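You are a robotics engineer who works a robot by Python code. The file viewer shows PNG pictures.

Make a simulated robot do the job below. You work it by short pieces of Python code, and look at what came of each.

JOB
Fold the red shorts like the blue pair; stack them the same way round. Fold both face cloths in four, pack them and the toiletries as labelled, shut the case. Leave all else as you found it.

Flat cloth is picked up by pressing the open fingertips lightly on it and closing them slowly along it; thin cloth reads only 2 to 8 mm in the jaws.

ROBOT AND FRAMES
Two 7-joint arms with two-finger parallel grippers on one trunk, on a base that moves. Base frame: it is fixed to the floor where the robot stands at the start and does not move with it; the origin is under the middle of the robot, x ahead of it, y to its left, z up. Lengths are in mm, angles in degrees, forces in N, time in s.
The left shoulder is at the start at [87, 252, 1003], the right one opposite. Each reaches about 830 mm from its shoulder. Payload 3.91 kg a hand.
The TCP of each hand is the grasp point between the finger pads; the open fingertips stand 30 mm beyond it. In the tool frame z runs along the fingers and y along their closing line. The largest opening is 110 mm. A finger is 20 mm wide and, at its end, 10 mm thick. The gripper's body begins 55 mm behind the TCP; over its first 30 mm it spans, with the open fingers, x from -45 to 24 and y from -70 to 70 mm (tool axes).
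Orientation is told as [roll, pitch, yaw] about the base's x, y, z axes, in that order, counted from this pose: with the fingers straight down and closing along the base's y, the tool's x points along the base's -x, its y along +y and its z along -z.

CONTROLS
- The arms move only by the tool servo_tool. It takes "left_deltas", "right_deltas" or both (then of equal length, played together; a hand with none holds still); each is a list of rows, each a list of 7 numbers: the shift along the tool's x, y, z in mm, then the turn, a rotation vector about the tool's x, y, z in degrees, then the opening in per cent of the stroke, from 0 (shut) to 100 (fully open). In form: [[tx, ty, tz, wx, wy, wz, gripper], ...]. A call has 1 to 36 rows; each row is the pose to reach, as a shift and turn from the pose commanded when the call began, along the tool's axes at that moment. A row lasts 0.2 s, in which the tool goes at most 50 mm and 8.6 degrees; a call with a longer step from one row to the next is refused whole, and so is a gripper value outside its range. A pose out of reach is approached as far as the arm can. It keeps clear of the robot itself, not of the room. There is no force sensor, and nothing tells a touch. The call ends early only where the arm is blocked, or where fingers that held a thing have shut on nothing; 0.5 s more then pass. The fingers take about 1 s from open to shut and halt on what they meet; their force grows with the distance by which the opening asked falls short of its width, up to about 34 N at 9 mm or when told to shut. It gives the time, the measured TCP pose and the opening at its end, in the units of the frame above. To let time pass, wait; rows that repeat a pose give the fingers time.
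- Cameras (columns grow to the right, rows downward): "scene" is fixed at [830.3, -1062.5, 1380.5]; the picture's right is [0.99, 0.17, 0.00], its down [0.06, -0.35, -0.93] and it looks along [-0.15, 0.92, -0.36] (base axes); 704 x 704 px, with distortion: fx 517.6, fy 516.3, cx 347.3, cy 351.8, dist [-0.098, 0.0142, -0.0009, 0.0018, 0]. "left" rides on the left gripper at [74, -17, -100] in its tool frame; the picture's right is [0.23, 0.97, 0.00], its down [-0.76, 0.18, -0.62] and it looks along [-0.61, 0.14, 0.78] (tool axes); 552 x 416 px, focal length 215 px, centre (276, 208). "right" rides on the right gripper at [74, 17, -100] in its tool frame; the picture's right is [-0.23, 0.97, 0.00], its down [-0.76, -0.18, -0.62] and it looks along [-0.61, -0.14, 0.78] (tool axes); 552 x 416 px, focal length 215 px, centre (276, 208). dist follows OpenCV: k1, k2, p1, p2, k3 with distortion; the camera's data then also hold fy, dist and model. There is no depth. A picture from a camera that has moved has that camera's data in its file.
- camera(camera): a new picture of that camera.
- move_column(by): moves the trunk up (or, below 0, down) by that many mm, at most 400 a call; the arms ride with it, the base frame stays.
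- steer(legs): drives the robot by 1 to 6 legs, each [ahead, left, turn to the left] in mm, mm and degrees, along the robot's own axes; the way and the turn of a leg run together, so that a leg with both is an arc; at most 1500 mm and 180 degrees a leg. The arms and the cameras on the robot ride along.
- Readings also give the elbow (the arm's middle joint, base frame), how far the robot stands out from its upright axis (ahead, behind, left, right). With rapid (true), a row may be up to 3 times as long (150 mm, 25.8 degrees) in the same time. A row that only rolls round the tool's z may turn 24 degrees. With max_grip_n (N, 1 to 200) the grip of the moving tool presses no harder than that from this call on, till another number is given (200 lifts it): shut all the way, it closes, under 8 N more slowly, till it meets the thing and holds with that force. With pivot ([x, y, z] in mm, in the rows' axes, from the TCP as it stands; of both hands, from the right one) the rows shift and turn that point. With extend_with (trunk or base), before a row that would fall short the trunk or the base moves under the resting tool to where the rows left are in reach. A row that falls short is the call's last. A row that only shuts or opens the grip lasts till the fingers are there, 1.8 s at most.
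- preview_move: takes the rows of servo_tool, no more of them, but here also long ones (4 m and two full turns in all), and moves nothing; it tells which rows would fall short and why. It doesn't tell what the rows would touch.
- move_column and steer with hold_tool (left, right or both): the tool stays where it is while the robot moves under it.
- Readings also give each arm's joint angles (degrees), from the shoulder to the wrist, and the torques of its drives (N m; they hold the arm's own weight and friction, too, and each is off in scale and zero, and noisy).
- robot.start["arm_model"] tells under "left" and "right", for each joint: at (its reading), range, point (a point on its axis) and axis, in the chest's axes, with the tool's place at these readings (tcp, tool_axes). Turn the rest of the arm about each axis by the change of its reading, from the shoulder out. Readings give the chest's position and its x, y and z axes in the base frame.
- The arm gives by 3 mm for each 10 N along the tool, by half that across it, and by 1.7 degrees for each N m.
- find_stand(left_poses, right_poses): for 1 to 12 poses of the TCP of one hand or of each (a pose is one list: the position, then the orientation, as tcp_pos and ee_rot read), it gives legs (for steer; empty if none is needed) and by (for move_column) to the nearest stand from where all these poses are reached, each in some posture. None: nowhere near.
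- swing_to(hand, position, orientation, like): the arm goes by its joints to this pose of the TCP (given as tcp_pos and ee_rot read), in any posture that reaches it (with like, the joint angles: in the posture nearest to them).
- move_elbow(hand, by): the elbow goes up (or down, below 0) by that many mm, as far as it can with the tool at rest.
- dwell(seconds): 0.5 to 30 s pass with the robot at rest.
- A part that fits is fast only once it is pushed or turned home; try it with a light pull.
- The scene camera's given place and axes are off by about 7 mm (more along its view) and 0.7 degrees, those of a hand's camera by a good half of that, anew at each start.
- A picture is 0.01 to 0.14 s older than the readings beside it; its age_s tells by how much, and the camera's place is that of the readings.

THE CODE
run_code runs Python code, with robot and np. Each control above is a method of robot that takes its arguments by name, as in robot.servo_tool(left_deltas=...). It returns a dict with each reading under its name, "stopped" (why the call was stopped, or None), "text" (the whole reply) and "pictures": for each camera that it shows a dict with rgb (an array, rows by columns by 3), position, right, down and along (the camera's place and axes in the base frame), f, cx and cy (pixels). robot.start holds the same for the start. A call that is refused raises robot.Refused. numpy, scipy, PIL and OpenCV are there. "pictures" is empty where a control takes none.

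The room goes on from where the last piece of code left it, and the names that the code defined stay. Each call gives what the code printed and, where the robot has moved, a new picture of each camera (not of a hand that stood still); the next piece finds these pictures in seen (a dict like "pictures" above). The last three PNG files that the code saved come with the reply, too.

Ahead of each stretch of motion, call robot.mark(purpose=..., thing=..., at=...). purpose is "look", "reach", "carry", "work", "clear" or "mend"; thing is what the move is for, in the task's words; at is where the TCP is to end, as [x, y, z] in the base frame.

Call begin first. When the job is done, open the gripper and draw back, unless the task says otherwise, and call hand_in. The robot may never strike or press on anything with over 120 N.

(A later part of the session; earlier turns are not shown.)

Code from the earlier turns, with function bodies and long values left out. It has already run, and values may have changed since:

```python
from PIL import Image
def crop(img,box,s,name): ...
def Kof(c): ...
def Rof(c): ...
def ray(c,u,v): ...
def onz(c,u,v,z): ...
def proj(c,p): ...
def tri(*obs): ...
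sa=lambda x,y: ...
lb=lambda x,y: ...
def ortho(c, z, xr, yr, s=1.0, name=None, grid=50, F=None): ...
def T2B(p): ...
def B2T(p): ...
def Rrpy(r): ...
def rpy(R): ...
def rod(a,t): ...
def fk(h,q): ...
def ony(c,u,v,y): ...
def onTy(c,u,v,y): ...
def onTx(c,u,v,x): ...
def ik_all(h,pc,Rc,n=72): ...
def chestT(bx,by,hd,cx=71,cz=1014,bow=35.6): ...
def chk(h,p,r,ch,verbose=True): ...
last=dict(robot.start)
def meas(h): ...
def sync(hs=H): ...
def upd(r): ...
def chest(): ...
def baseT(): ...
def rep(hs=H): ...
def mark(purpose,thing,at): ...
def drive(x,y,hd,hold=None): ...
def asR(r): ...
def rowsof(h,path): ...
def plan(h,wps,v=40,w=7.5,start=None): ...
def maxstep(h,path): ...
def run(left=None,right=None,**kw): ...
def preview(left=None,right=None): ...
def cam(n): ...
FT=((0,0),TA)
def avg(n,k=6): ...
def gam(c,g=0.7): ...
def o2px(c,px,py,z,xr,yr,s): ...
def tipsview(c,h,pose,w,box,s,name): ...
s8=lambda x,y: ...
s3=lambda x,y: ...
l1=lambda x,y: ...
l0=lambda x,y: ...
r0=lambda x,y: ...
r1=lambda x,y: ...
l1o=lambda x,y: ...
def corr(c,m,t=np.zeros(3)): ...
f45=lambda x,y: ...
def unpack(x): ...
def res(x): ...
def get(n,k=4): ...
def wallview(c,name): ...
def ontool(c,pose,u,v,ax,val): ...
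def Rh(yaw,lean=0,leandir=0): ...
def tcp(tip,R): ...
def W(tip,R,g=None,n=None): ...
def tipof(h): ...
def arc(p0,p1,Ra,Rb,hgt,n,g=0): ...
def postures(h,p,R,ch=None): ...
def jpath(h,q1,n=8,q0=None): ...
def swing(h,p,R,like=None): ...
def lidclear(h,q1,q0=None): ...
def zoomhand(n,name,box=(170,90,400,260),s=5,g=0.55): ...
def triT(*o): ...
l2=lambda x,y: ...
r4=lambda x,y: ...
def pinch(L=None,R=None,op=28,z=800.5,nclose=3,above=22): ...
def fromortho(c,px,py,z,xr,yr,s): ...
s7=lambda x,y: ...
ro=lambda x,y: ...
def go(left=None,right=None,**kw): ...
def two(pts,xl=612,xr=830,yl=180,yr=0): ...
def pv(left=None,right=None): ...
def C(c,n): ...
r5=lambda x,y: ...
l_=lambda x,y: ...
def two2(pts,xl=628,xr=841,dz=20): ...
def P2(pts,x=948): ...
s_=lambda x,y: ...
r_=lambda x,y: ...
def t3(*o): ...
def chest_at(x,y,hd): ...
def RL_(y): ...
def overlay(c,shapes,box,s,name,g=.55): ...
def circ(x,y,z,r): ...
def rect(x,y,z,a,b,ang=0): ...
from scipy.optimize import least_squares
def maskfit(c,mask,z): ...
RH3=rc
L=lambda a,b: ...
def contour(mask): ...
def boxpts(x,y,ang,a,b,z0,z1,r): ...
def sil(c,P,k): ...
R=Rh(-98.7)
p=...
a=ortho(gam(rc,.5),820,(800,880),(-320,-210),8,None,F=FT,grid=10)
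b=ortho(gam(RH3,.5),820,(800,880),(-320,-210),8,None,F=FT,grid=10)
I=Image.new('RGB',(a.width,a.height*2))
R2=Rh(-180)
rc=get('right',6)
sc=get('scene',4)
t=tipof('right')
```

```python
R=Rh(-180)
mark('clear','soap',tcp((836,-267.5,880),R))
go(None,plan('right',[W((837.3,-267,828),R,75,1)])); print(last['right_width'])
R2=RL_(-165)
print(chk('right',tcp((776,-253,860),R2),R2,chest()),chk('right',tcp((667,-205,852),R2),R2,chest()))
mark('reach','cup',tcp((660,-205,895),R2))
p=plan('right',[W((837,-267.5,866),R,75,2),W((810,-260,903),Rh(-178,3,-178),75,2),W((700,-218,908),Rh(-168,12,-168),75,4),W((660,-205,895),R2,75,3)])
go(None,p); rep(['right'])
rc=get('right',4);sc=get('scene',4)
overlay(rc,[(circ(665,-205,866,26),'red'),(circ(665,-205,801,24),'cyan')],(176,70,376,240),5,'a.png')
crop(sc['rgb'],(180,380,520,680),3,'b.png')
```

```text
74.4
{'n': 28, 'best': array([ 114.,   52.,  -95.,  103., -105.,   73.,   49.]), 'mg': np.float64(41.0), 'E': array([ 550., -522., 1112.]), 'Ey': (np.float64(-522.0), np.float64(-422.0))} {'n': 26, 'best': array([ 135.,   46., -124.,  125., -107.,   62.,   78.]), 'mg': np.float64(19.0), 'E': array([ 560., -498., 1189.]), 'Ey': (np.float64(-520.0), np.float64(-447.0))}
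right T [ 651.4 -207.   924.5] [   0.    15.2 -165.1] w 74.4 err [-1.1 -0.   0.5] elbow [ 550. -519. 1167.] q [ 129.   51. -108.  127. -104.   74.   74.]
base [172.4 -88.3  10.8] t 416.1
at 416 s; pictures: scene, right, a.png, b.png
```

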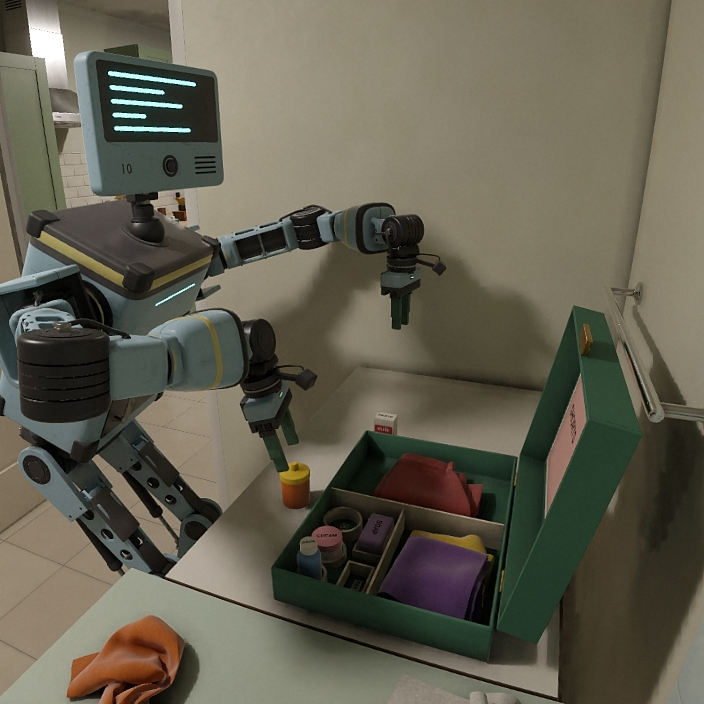

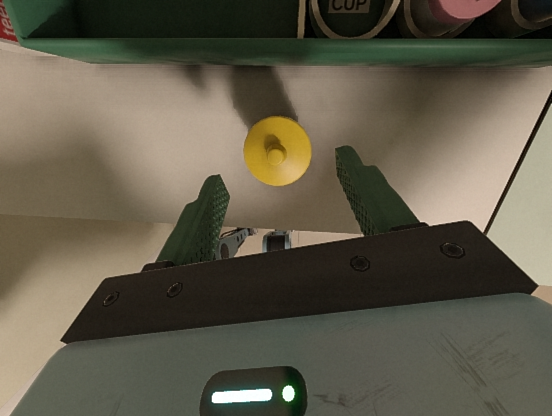

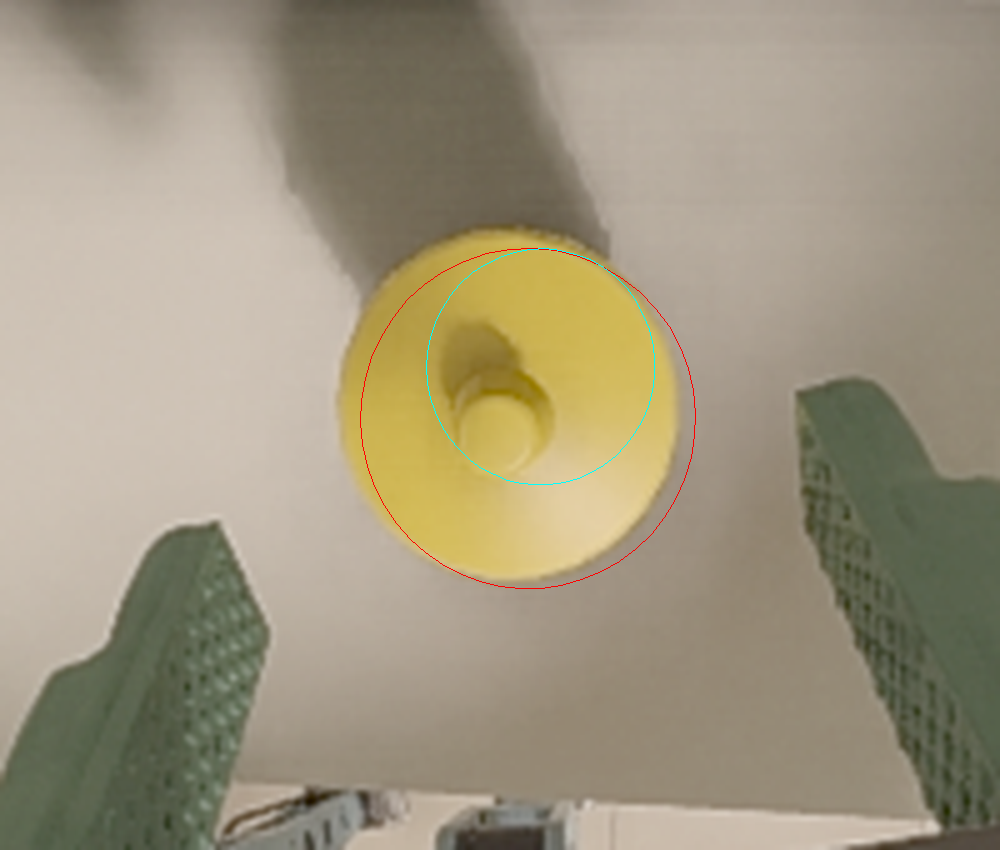

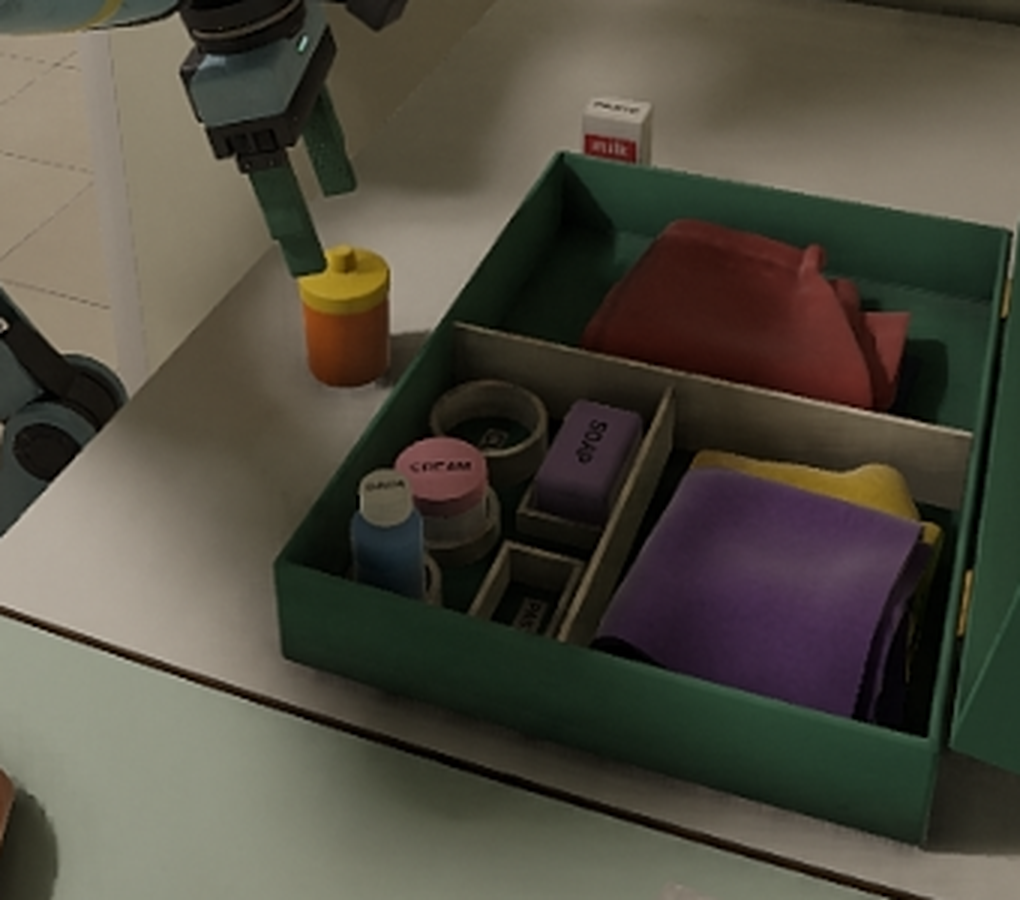

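```python
im=rc['rgb'].astype(float);m=(im[...,1]-im[...,2])/(im[...,1]+1)>.45;m[:,:230]=0;m[:,325:]=0;m[:100]=0;m[200:]=0
k=contour(m)
def cylpts(x,y,r,z0,z1): return np.array(circ(x,y,z0,r)+circ(x,y,z1,r))
r=least_squares(lambda x:sil(rc,cylpts(x[0],x[1],x[2],854,865),k),[667,-202,26],loss='soft_l1');print(r.x,np.std(r.fun))
cx,cy=r.x[:2];R=RL_(-165)
g=np.array([cx,cy,851])+np.array([np.cos(np.radians(15)),np.sin(np.radians(15)),0])*2.6
assert np.hypot(cx-667,cy+202)<3
mark('reach','cup',tcp(g,R))
go(None,plan('right',[W(g+[-4,-1,18],R,72,2),W(g,R,70,2)]))
go(None,plan('right',[W(g,R,0,1)]),max_grip_n=12); rep(['right'])
rc=get('right',4);CUg=tipof('right');print(g,CUg)
overlay(rc,[(circ(cx,cy,865,r.x[2]),'red'),(circ(cx,cy,801,24),'cyan')],(176,90,376,240),5,'a.png')
```

```text
[ 667.8 -201.3   26.1] 5.417125902580901
right T [ 662.5 -202.5  879.8] [   0.    15.2 -165. ] w 52.8 err [-0.3  0.1 -0.2] elbow [ 560. -508. 1148.] q [ 125.   49. -111.  124. -110.   70.   75.]
base [172.4 -88.3  10.8] t 419.4
[ 670.3 -200.6  851. ] [ 670.1 -200.5  850.8]
at 419 s; pictures: scene, right, a.png
```

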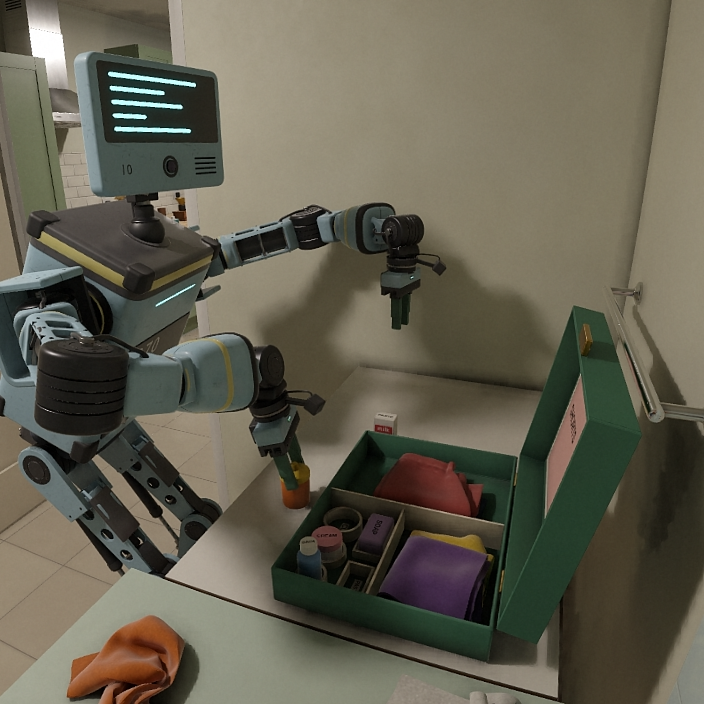

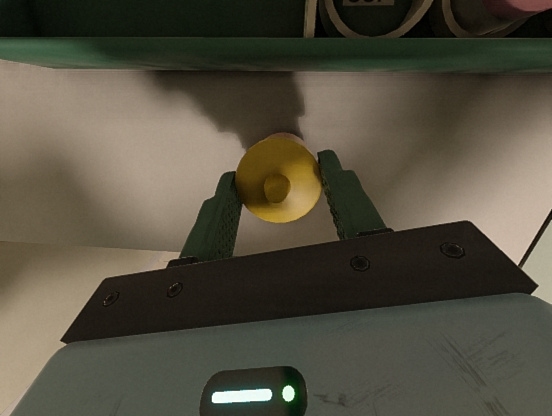

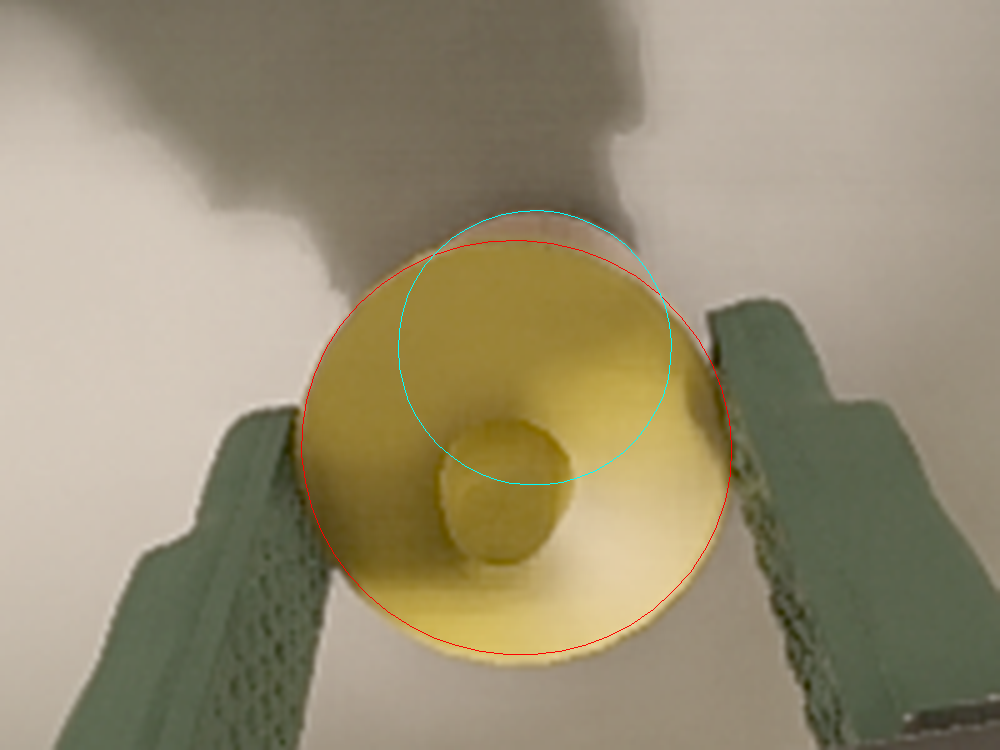

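```python
R=RL_(-165)
mark('carry','cup',tcp((778.5,-253,859),R))
p=plan('right',[W((672,-202,890),R,0,2),W((700,-216,924),R,0,2),W((765,-247,926),R,0,3),W((778.5,-253,908),R,0,2),W((778.5,-253,889),R,0,2)])
go(None,p); rep(['right'])
rc=get('right',6);sc=get('scene',4)
t=tipof('right');print(t)
jx,jy=t[0]-2.8,t[1]-.8
overlay(rc,[(circ(jx,jy,t[2]+14,26.5),'red'),(circ(jx,jy,t[2]-50,24),'yellow'),(circ(775.5,-253.8,828,28.5),'cyan'),(circ(775.5,-253.8,828,32.5),'cyan'),(circ(776.3,-320.5,821,28.5),'cyan'),(rect(837.5,-267,820,51,81),'cyan'),(rect(837.5,-366,827,34,48),'cyan')],(166,40,446,240),4,'a.png')
crop(sc['rgb'],(270,460,450,620),5,'b.png')
```

```text
right T [ 771.2 -255.5  917.5] [   0.    14.9 -165. ] w 52.8 err [ 0.2 -0.5 -0.5] elbow [ 551. -517. 1160.] q [ 126.   51. -108.  103.  -98.   69.   49.]
base [172.4 -88.3  10.8] t 422.0
[ 778.7 -253.5  888.5]
at 422 s; pictures: scene, right, a.png, b.png
```

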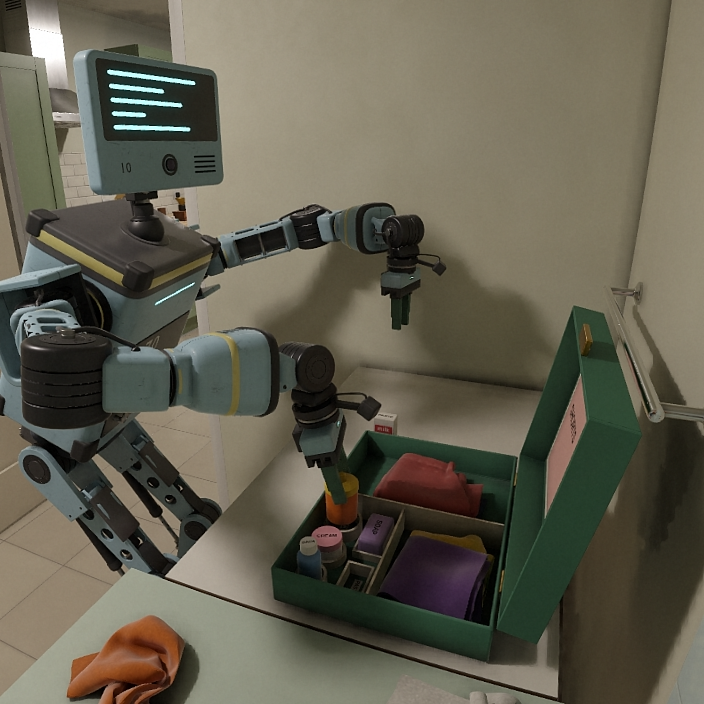

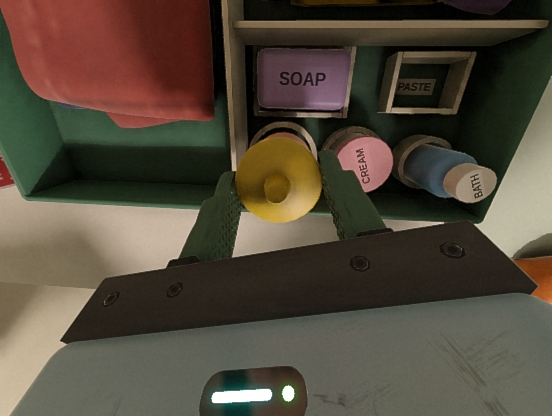

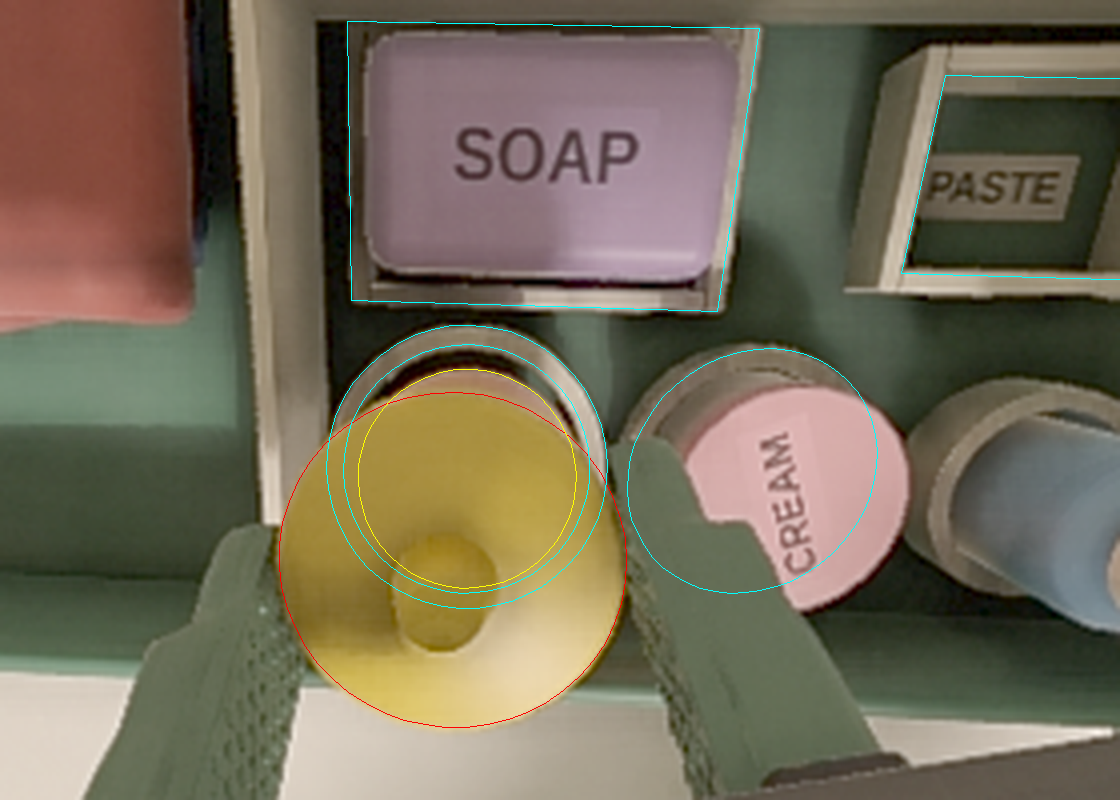

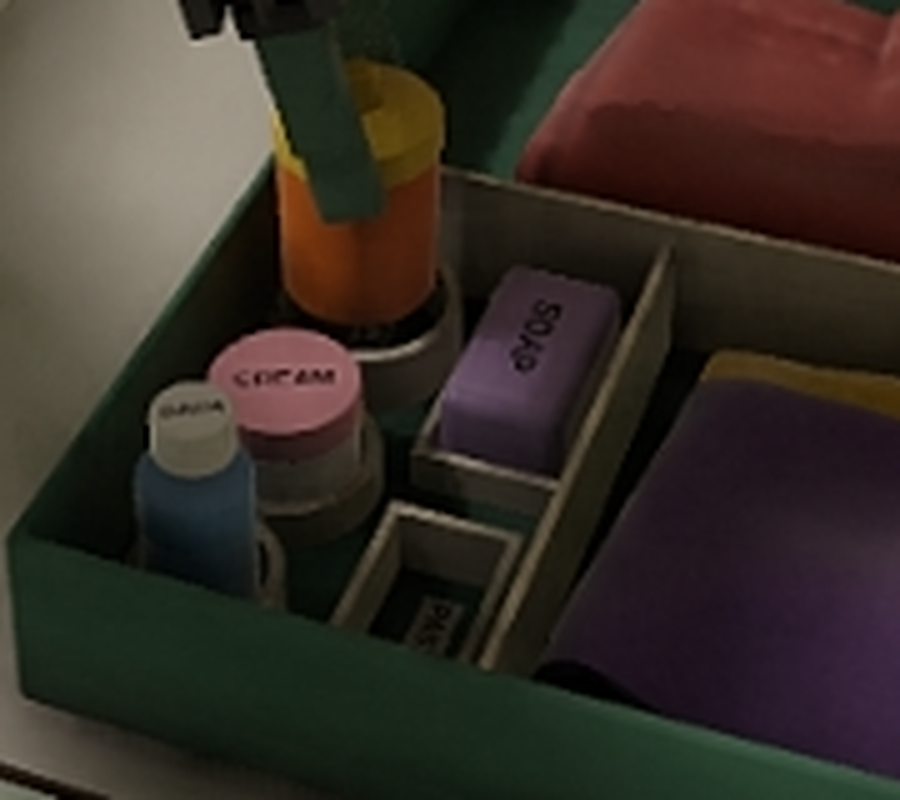

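```python
R=RL_(-165)
CU1=rc
go(None,plan('right',[W((778.5,-252.8,874),R,0,2),W((778.5,-252.8,859),R,0,3)])); rep(['right']);print(tipof('right'))
rc=get('right',4);sc=get('scene',4);lc=get('left',6)
crop(sc['rgb'],(270,460,450,620),5,'b.png')
overlay(lc,[(rect(761,30,872,45,30),'red'),(rect(761,30,801,45,30),'cyan')],(370,60,490,150),8,'a.png')
```

```text
right T [ 771.1 -255.5  888.3] [   0.    14.9 -165. ] w 52.8 err [ 0.1 -0.6  0.3] elbow [ 554. -515. 1146.] q [ 123.   51. -108.  102. -101.   66.   50.]
base [172.4 -88.3  10.8] t 423.5
[ 778.6 -253.5  859.3]
at 423 s; pictures: scene, right, b.png, a.png
```

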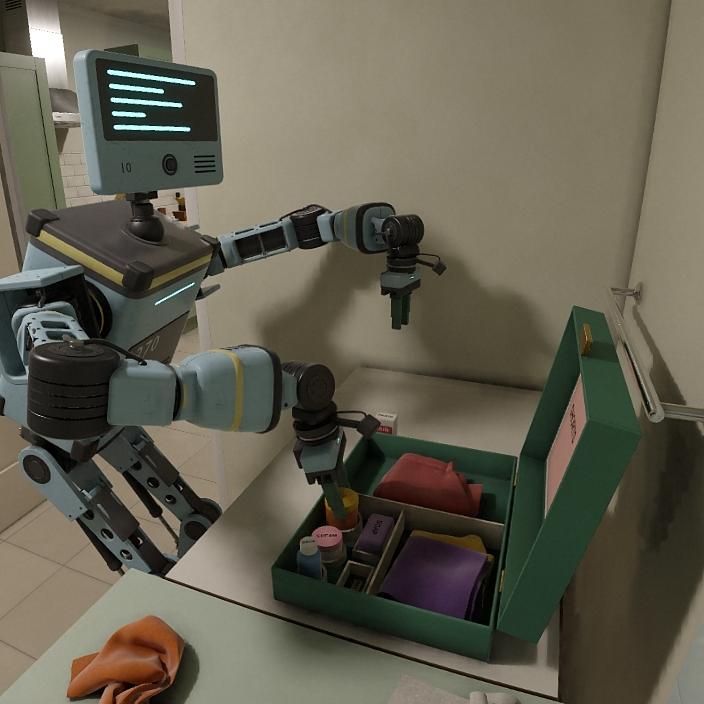

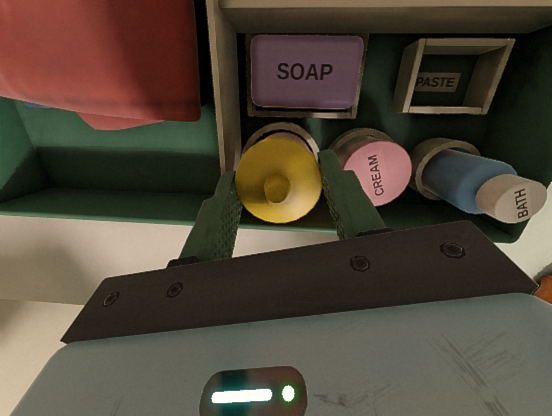

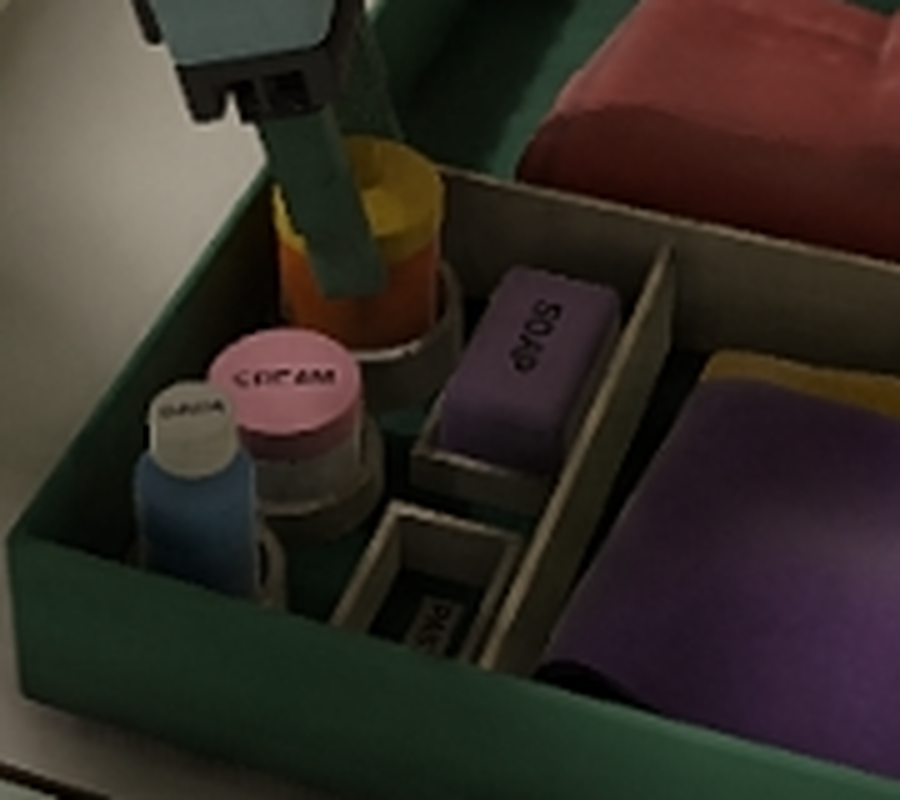

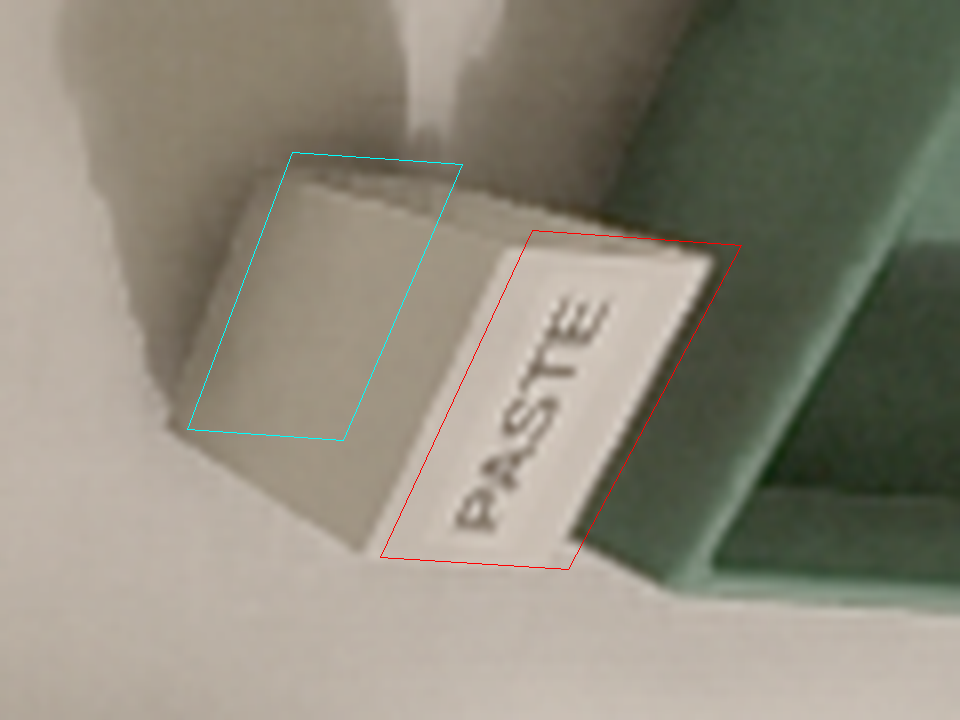

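```python
R=RL_(-165);R2=RL_(-89)
print(chk('right',tcp((760.5,37,853),R2),R2,chest()));print(chk('right',tcp((841,-366,861),RL_(-180)),RL_(-180),chest()))
p=plan('right',[W((773,-254,895),R,66,2),W((768,-200,915),RL_(-152),66,2),W((761,-10,915),RL_(-97),64,7),W((760.5,27,898),R2,64,3)])
print(pv(None,p))
mark('clear','cup',tcp((773,-254,895),R))
go(None,plan('right',[W((778.5,-252.8,859.5),R,64,1)])); print(last['right_width'])
mark('reach','paste',tcp((760.5,27,898),R2))
p=plan('right',[W((773,-254,895),R,66,2),W((768,-200,915),RL_(-152),66,2),W((761,-10,915),RL_(-97),64,7),W((760.5,27,898),R2,64,3)])
go(None,p); rep()
rc=get('right',6);sc=get('scene',4)
overlay(rc,[(rect(760.5,33,872,42.5,29,1),'red'),(rect(760.5,33,801,42.5,29,1),'cyan')],(196,90,356,220),7,'a.png')
crop(sc['rgb'],(180,380,520,680),3,'b.png')
```

```text
{'n': 31, 'best': array([109.,  10., -87.,  65., -92.,  74., -26.]), 'mg': np.float64(33.0), 'E': array([ 610., -289., 1083.]), 'Ey': (np.float64(-289.0), np.float64(-161.0))}
{'n': 50, 'best': array([ 112.,   57.,  -92.,   86., -103.,   72.,   43.]), 'mg': np.float64(43.0), 'E': array([ 533., -542., 1112.]), 'Ey': (np.float64(-542.0), np.float64(-171.0))}
every row is in reach
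62.8
left T [ 739.3  214.9 1040. ] [  0.1   0.1 169.9] w 31.2 err [-0.7 -0.1  0. ] elbow [ 462.  350. 1211.] q [ 133.   27. -100.   69.  -76.   92.   21.]
right T [760.2  19.4 926.9] [  0.   15.  -89.1] w 65.6 err [-0.5  0.2 -0.1] elbow [ 615. -300. 1136.] q [118.  12. -96.  69. -80.  71. -25.]
base [172.4 -88.3  10.8] t 427.2
at 427 s; pictures: scene, right, a.png, b.png
```

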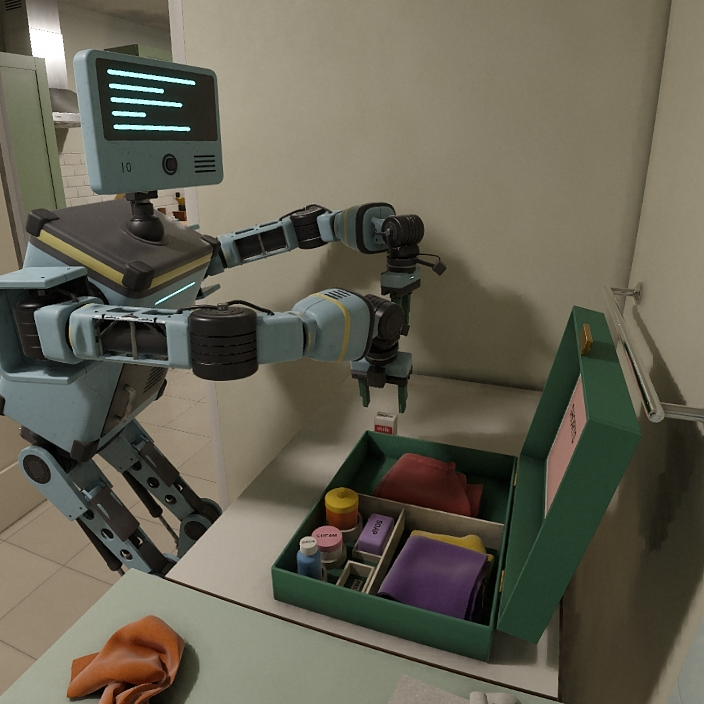

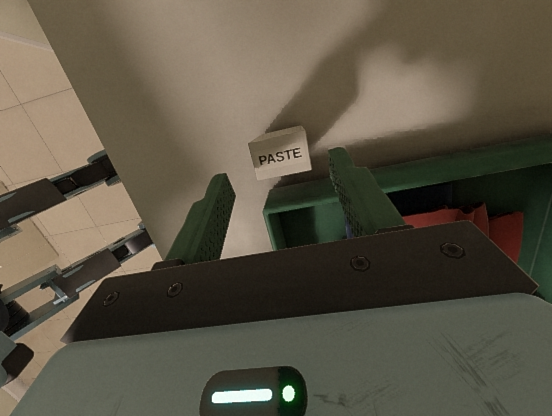

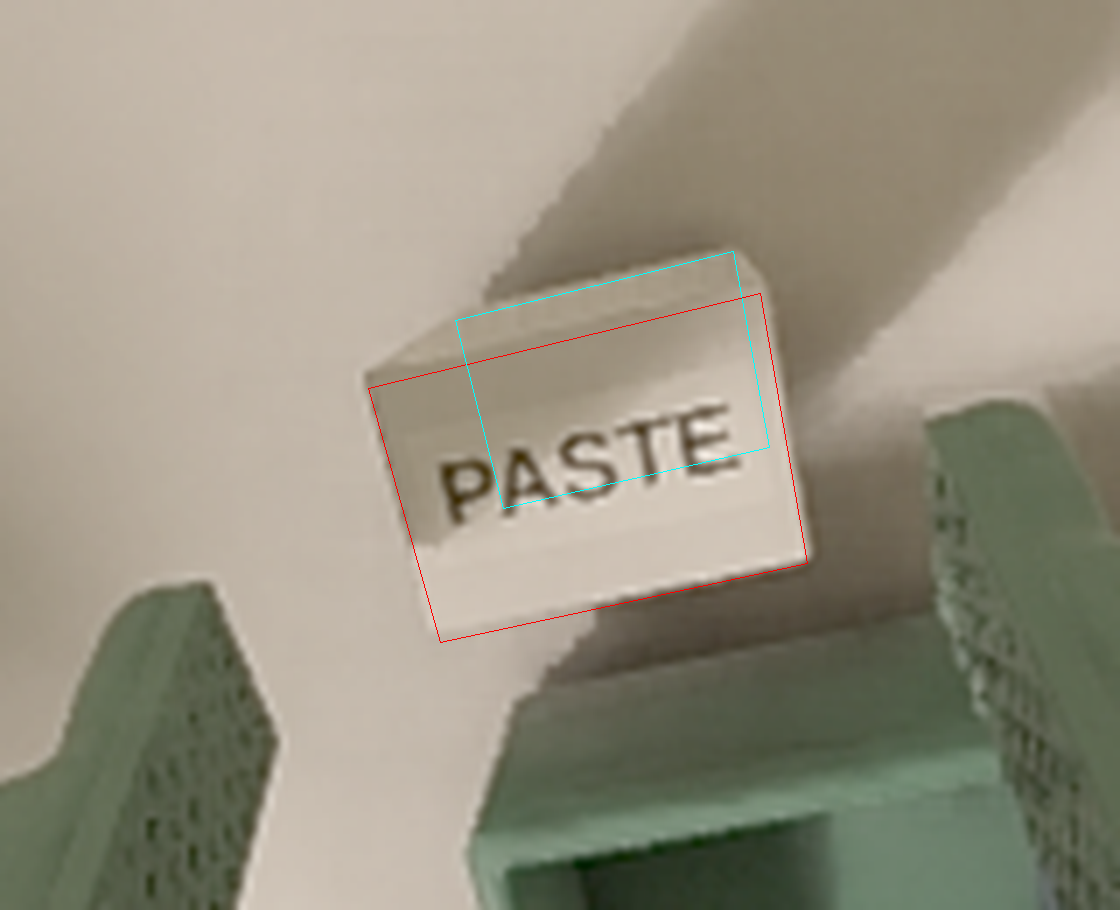

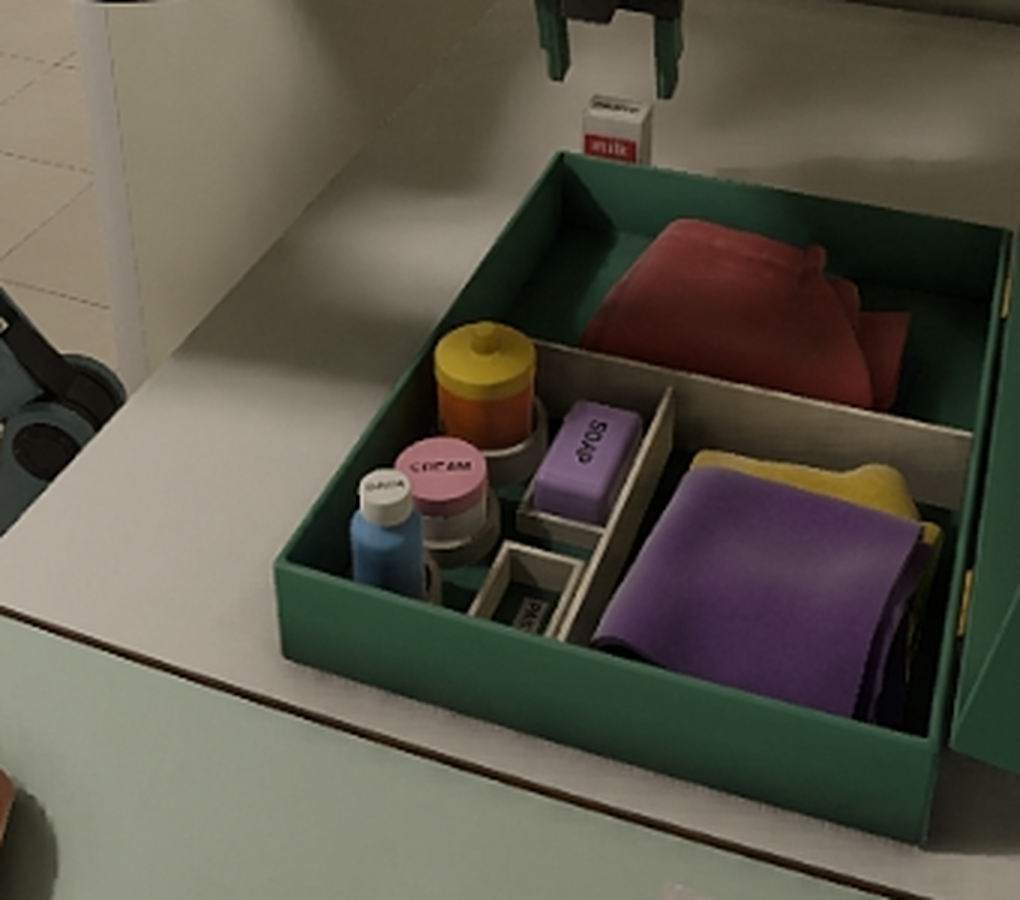

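```python
R=RL_(-88.5);g=np.array([761,36.7,852])
mark('reach','paste',tcp(g,R))
go(None,plan('right',[W(g+[0,-4,18],R,60,2),W(g,R,54,2)]))
go(None,plan('right',[W(g,R,0,1)]),max_grip_n=6); rep(['right'])
rc=get('right',6);PAg=meas('right');print(tipof('right'))
overlay(rc,[(rect(760.7,34,872,43.5,29.5,1.5),'red'),(rect(760.7,34,801,43.5,29.5,1.5),'cyan')],(196,100,356,230),7,'a.png')
```

```text
right T [761.   28.8 881.6] [  0.   15.  -88.5] w 43.2 err [-0.2 -0.1  0.6] elbow [ 613. -286. 1111.] q [114.  10. -98.  65. -82.  68. -27.]
base [172.4 -88.3  10.8] t 429.8
[760.8  36.6 852.6]
at 430 s; pictures: scene, right, a.png
```

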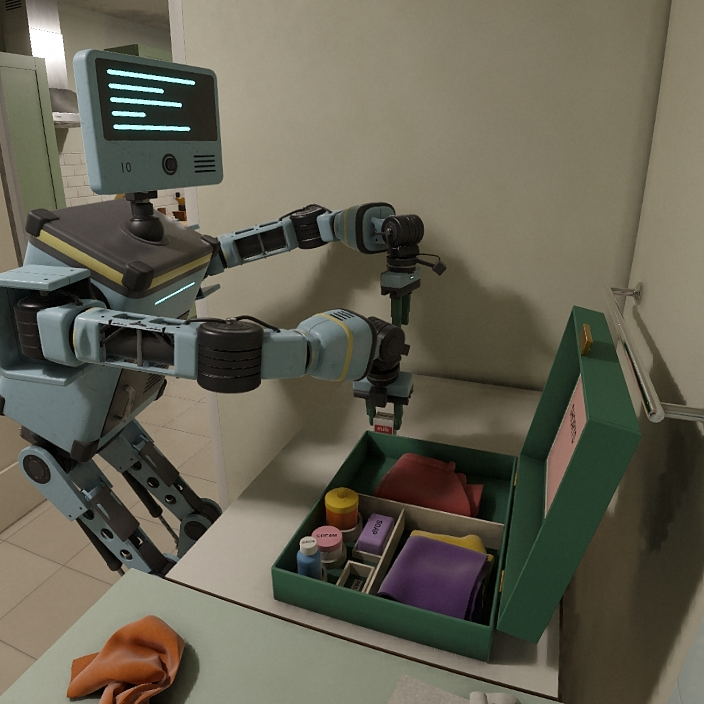

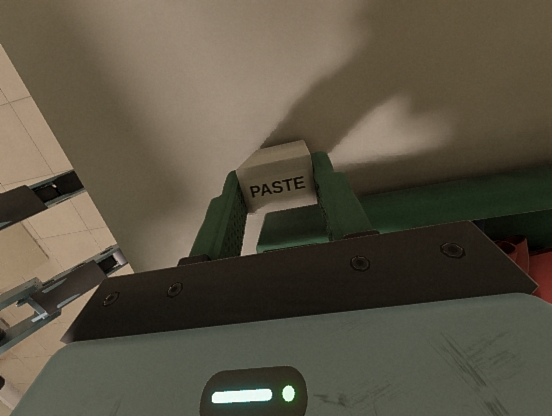

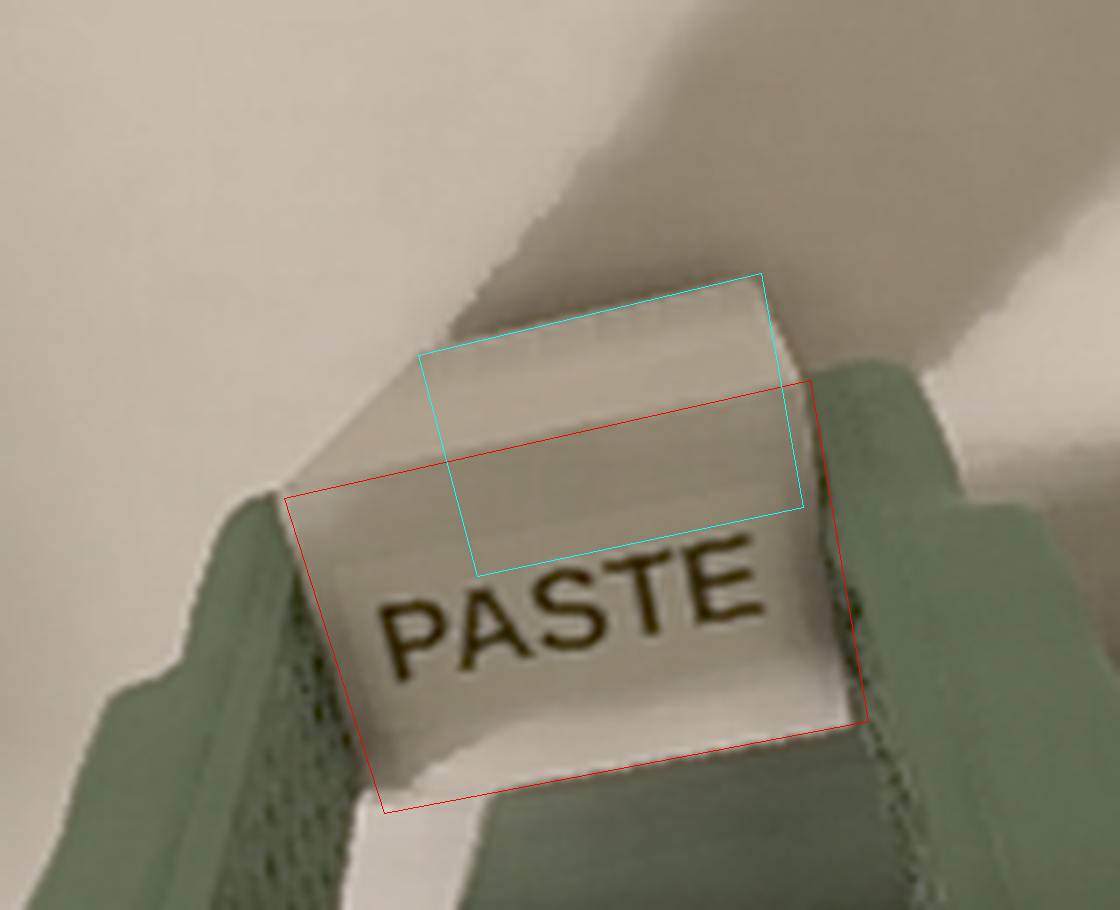

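```python
R=RL_(-88.5);R2=RL_(-180)
mark('carry','paste',tcp((840.3,-365.3,860.5),R2))
p=plan('right',[W((762,38,890),R,0,2),W((772,5,935),RL_(-95),0,2),W((832,-220,940),RL_(-150),0,8),W((840,-345,928),RL_(-177),0,4),W((840.3,-365.3,905),R2,0,2),W((840.3,-365.3,890),R2,0,2)])
go(None,p); rep(['right'])
rc=get('right',6);sc=get('scene',4)
t=tipof('right');print(t)
jx,jy=t[0]-2.6,t[1]
overlay(rc,[(rect(jx,jy,t[2]+19.4,29.5,43.5),'red'),(rect(jx,jy,t[2]-51.6,29.5,43.5),'yellow'),(rect(837.5,-365.5,827,34,48),'cyan'),(rect(837.5,-365.5,827,42,56),'cyan'),(rect(837.5,-267,820,51,81),'cyan')],(196,100,356,230),7,'a.png')
crop(sc['rgb'],(270,480,450,640),5,'b.png')
```

```text
right T [ 831.9 -365.3  919.3] [  -0.1   15.1 -179.8] w 43.2 err [-0.7  0.   0.3] elbow [ 533. -541. 1155.] q [ 126.   56. -108.   88.  -95.   68.   43.]
base [172.4 -88.3  10.8] t 434.2
[ 839.7 -365.2  890.3]
at 434 s; pictures: scene, right, a.png, b.png
```

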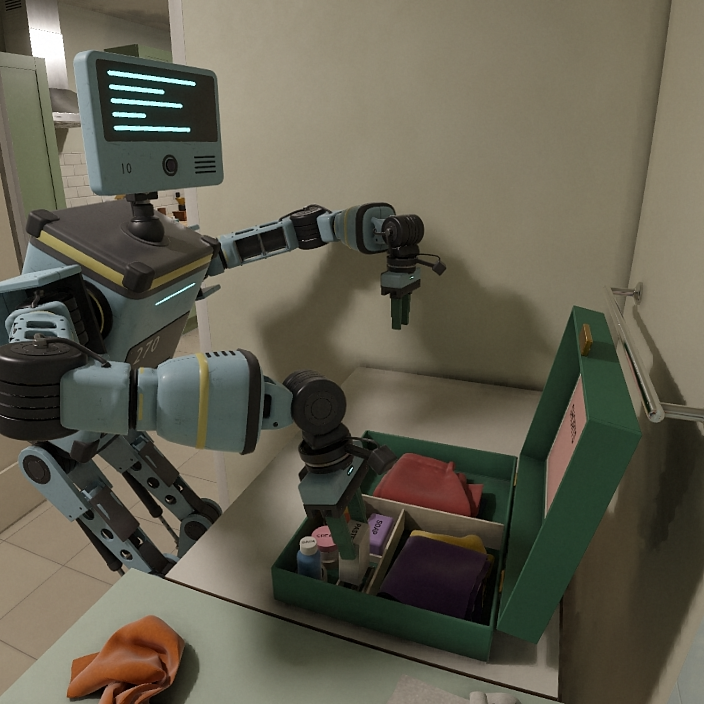

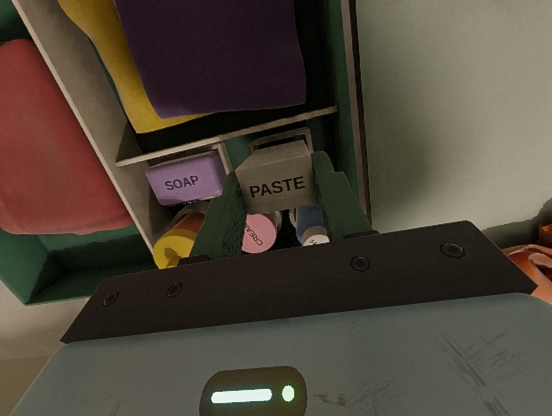

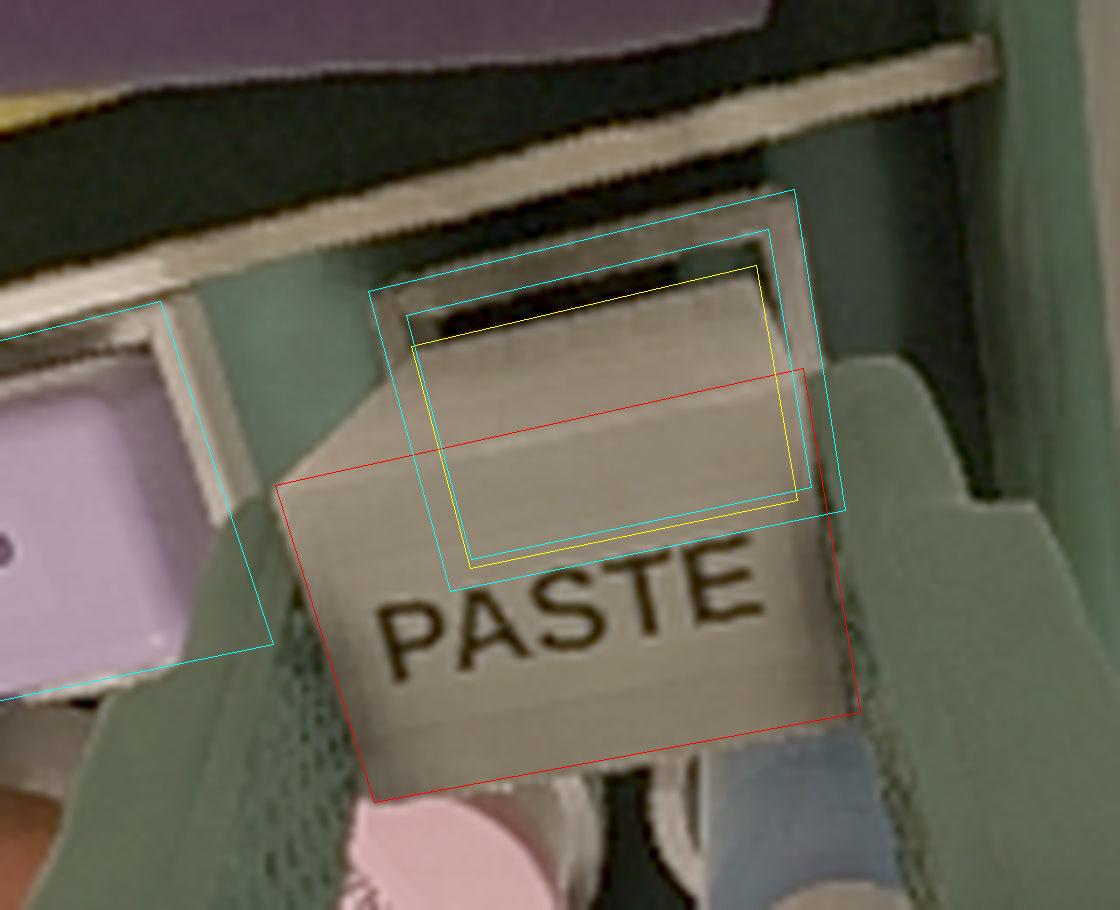

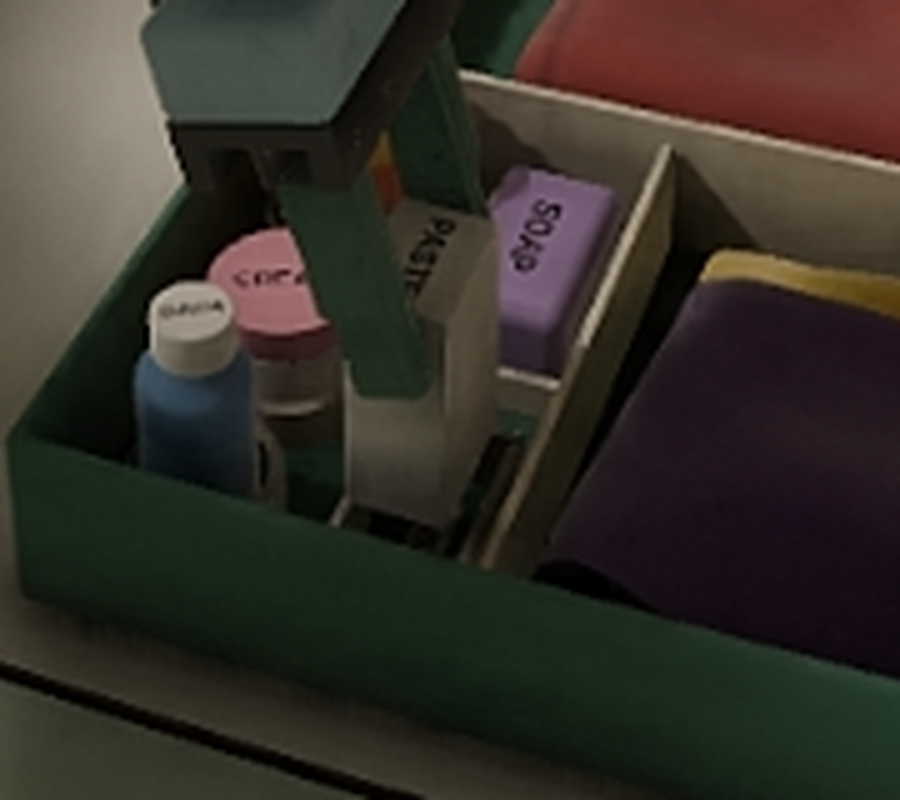

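```python
R=RL_(-180)
mark('carry','paste',tcp((842,-365.3,860.5),R))
go(None,plan('right',[W((842,-365.3,882),R,0,1),W((842,-365.3,872),R,0,2),W((842,-365.3,860.5),R,0,2)])); rep(['right']);print(tipof('right'))
rc=get('right',6);sc=get('scene',6)
crop(gam(rc,.55)['rgb'],(196,100,356,230),7,'a.png')
crop(sc['rgb'],(270,480,450,640),5,'b.png')
crop(gam(sc,.7)['rgb'],(540,280,680,440),6,'c.png')
```

```text
right T [ 833.7 -365.8  890.7] [ -0.1  15.1 179.7] w 43.2 err [-0.5 -0.5  1.2] elbow [ 537. -537. 1143.] q [ 123.   56. -109.   86.  -96.   65.   44.]
base [172.4 -88.3  10.8] t 435.6
[ 841.5 -365.8  861.7]
at 436 s; pictures: scene, right, a.png, b.png, c.png
```

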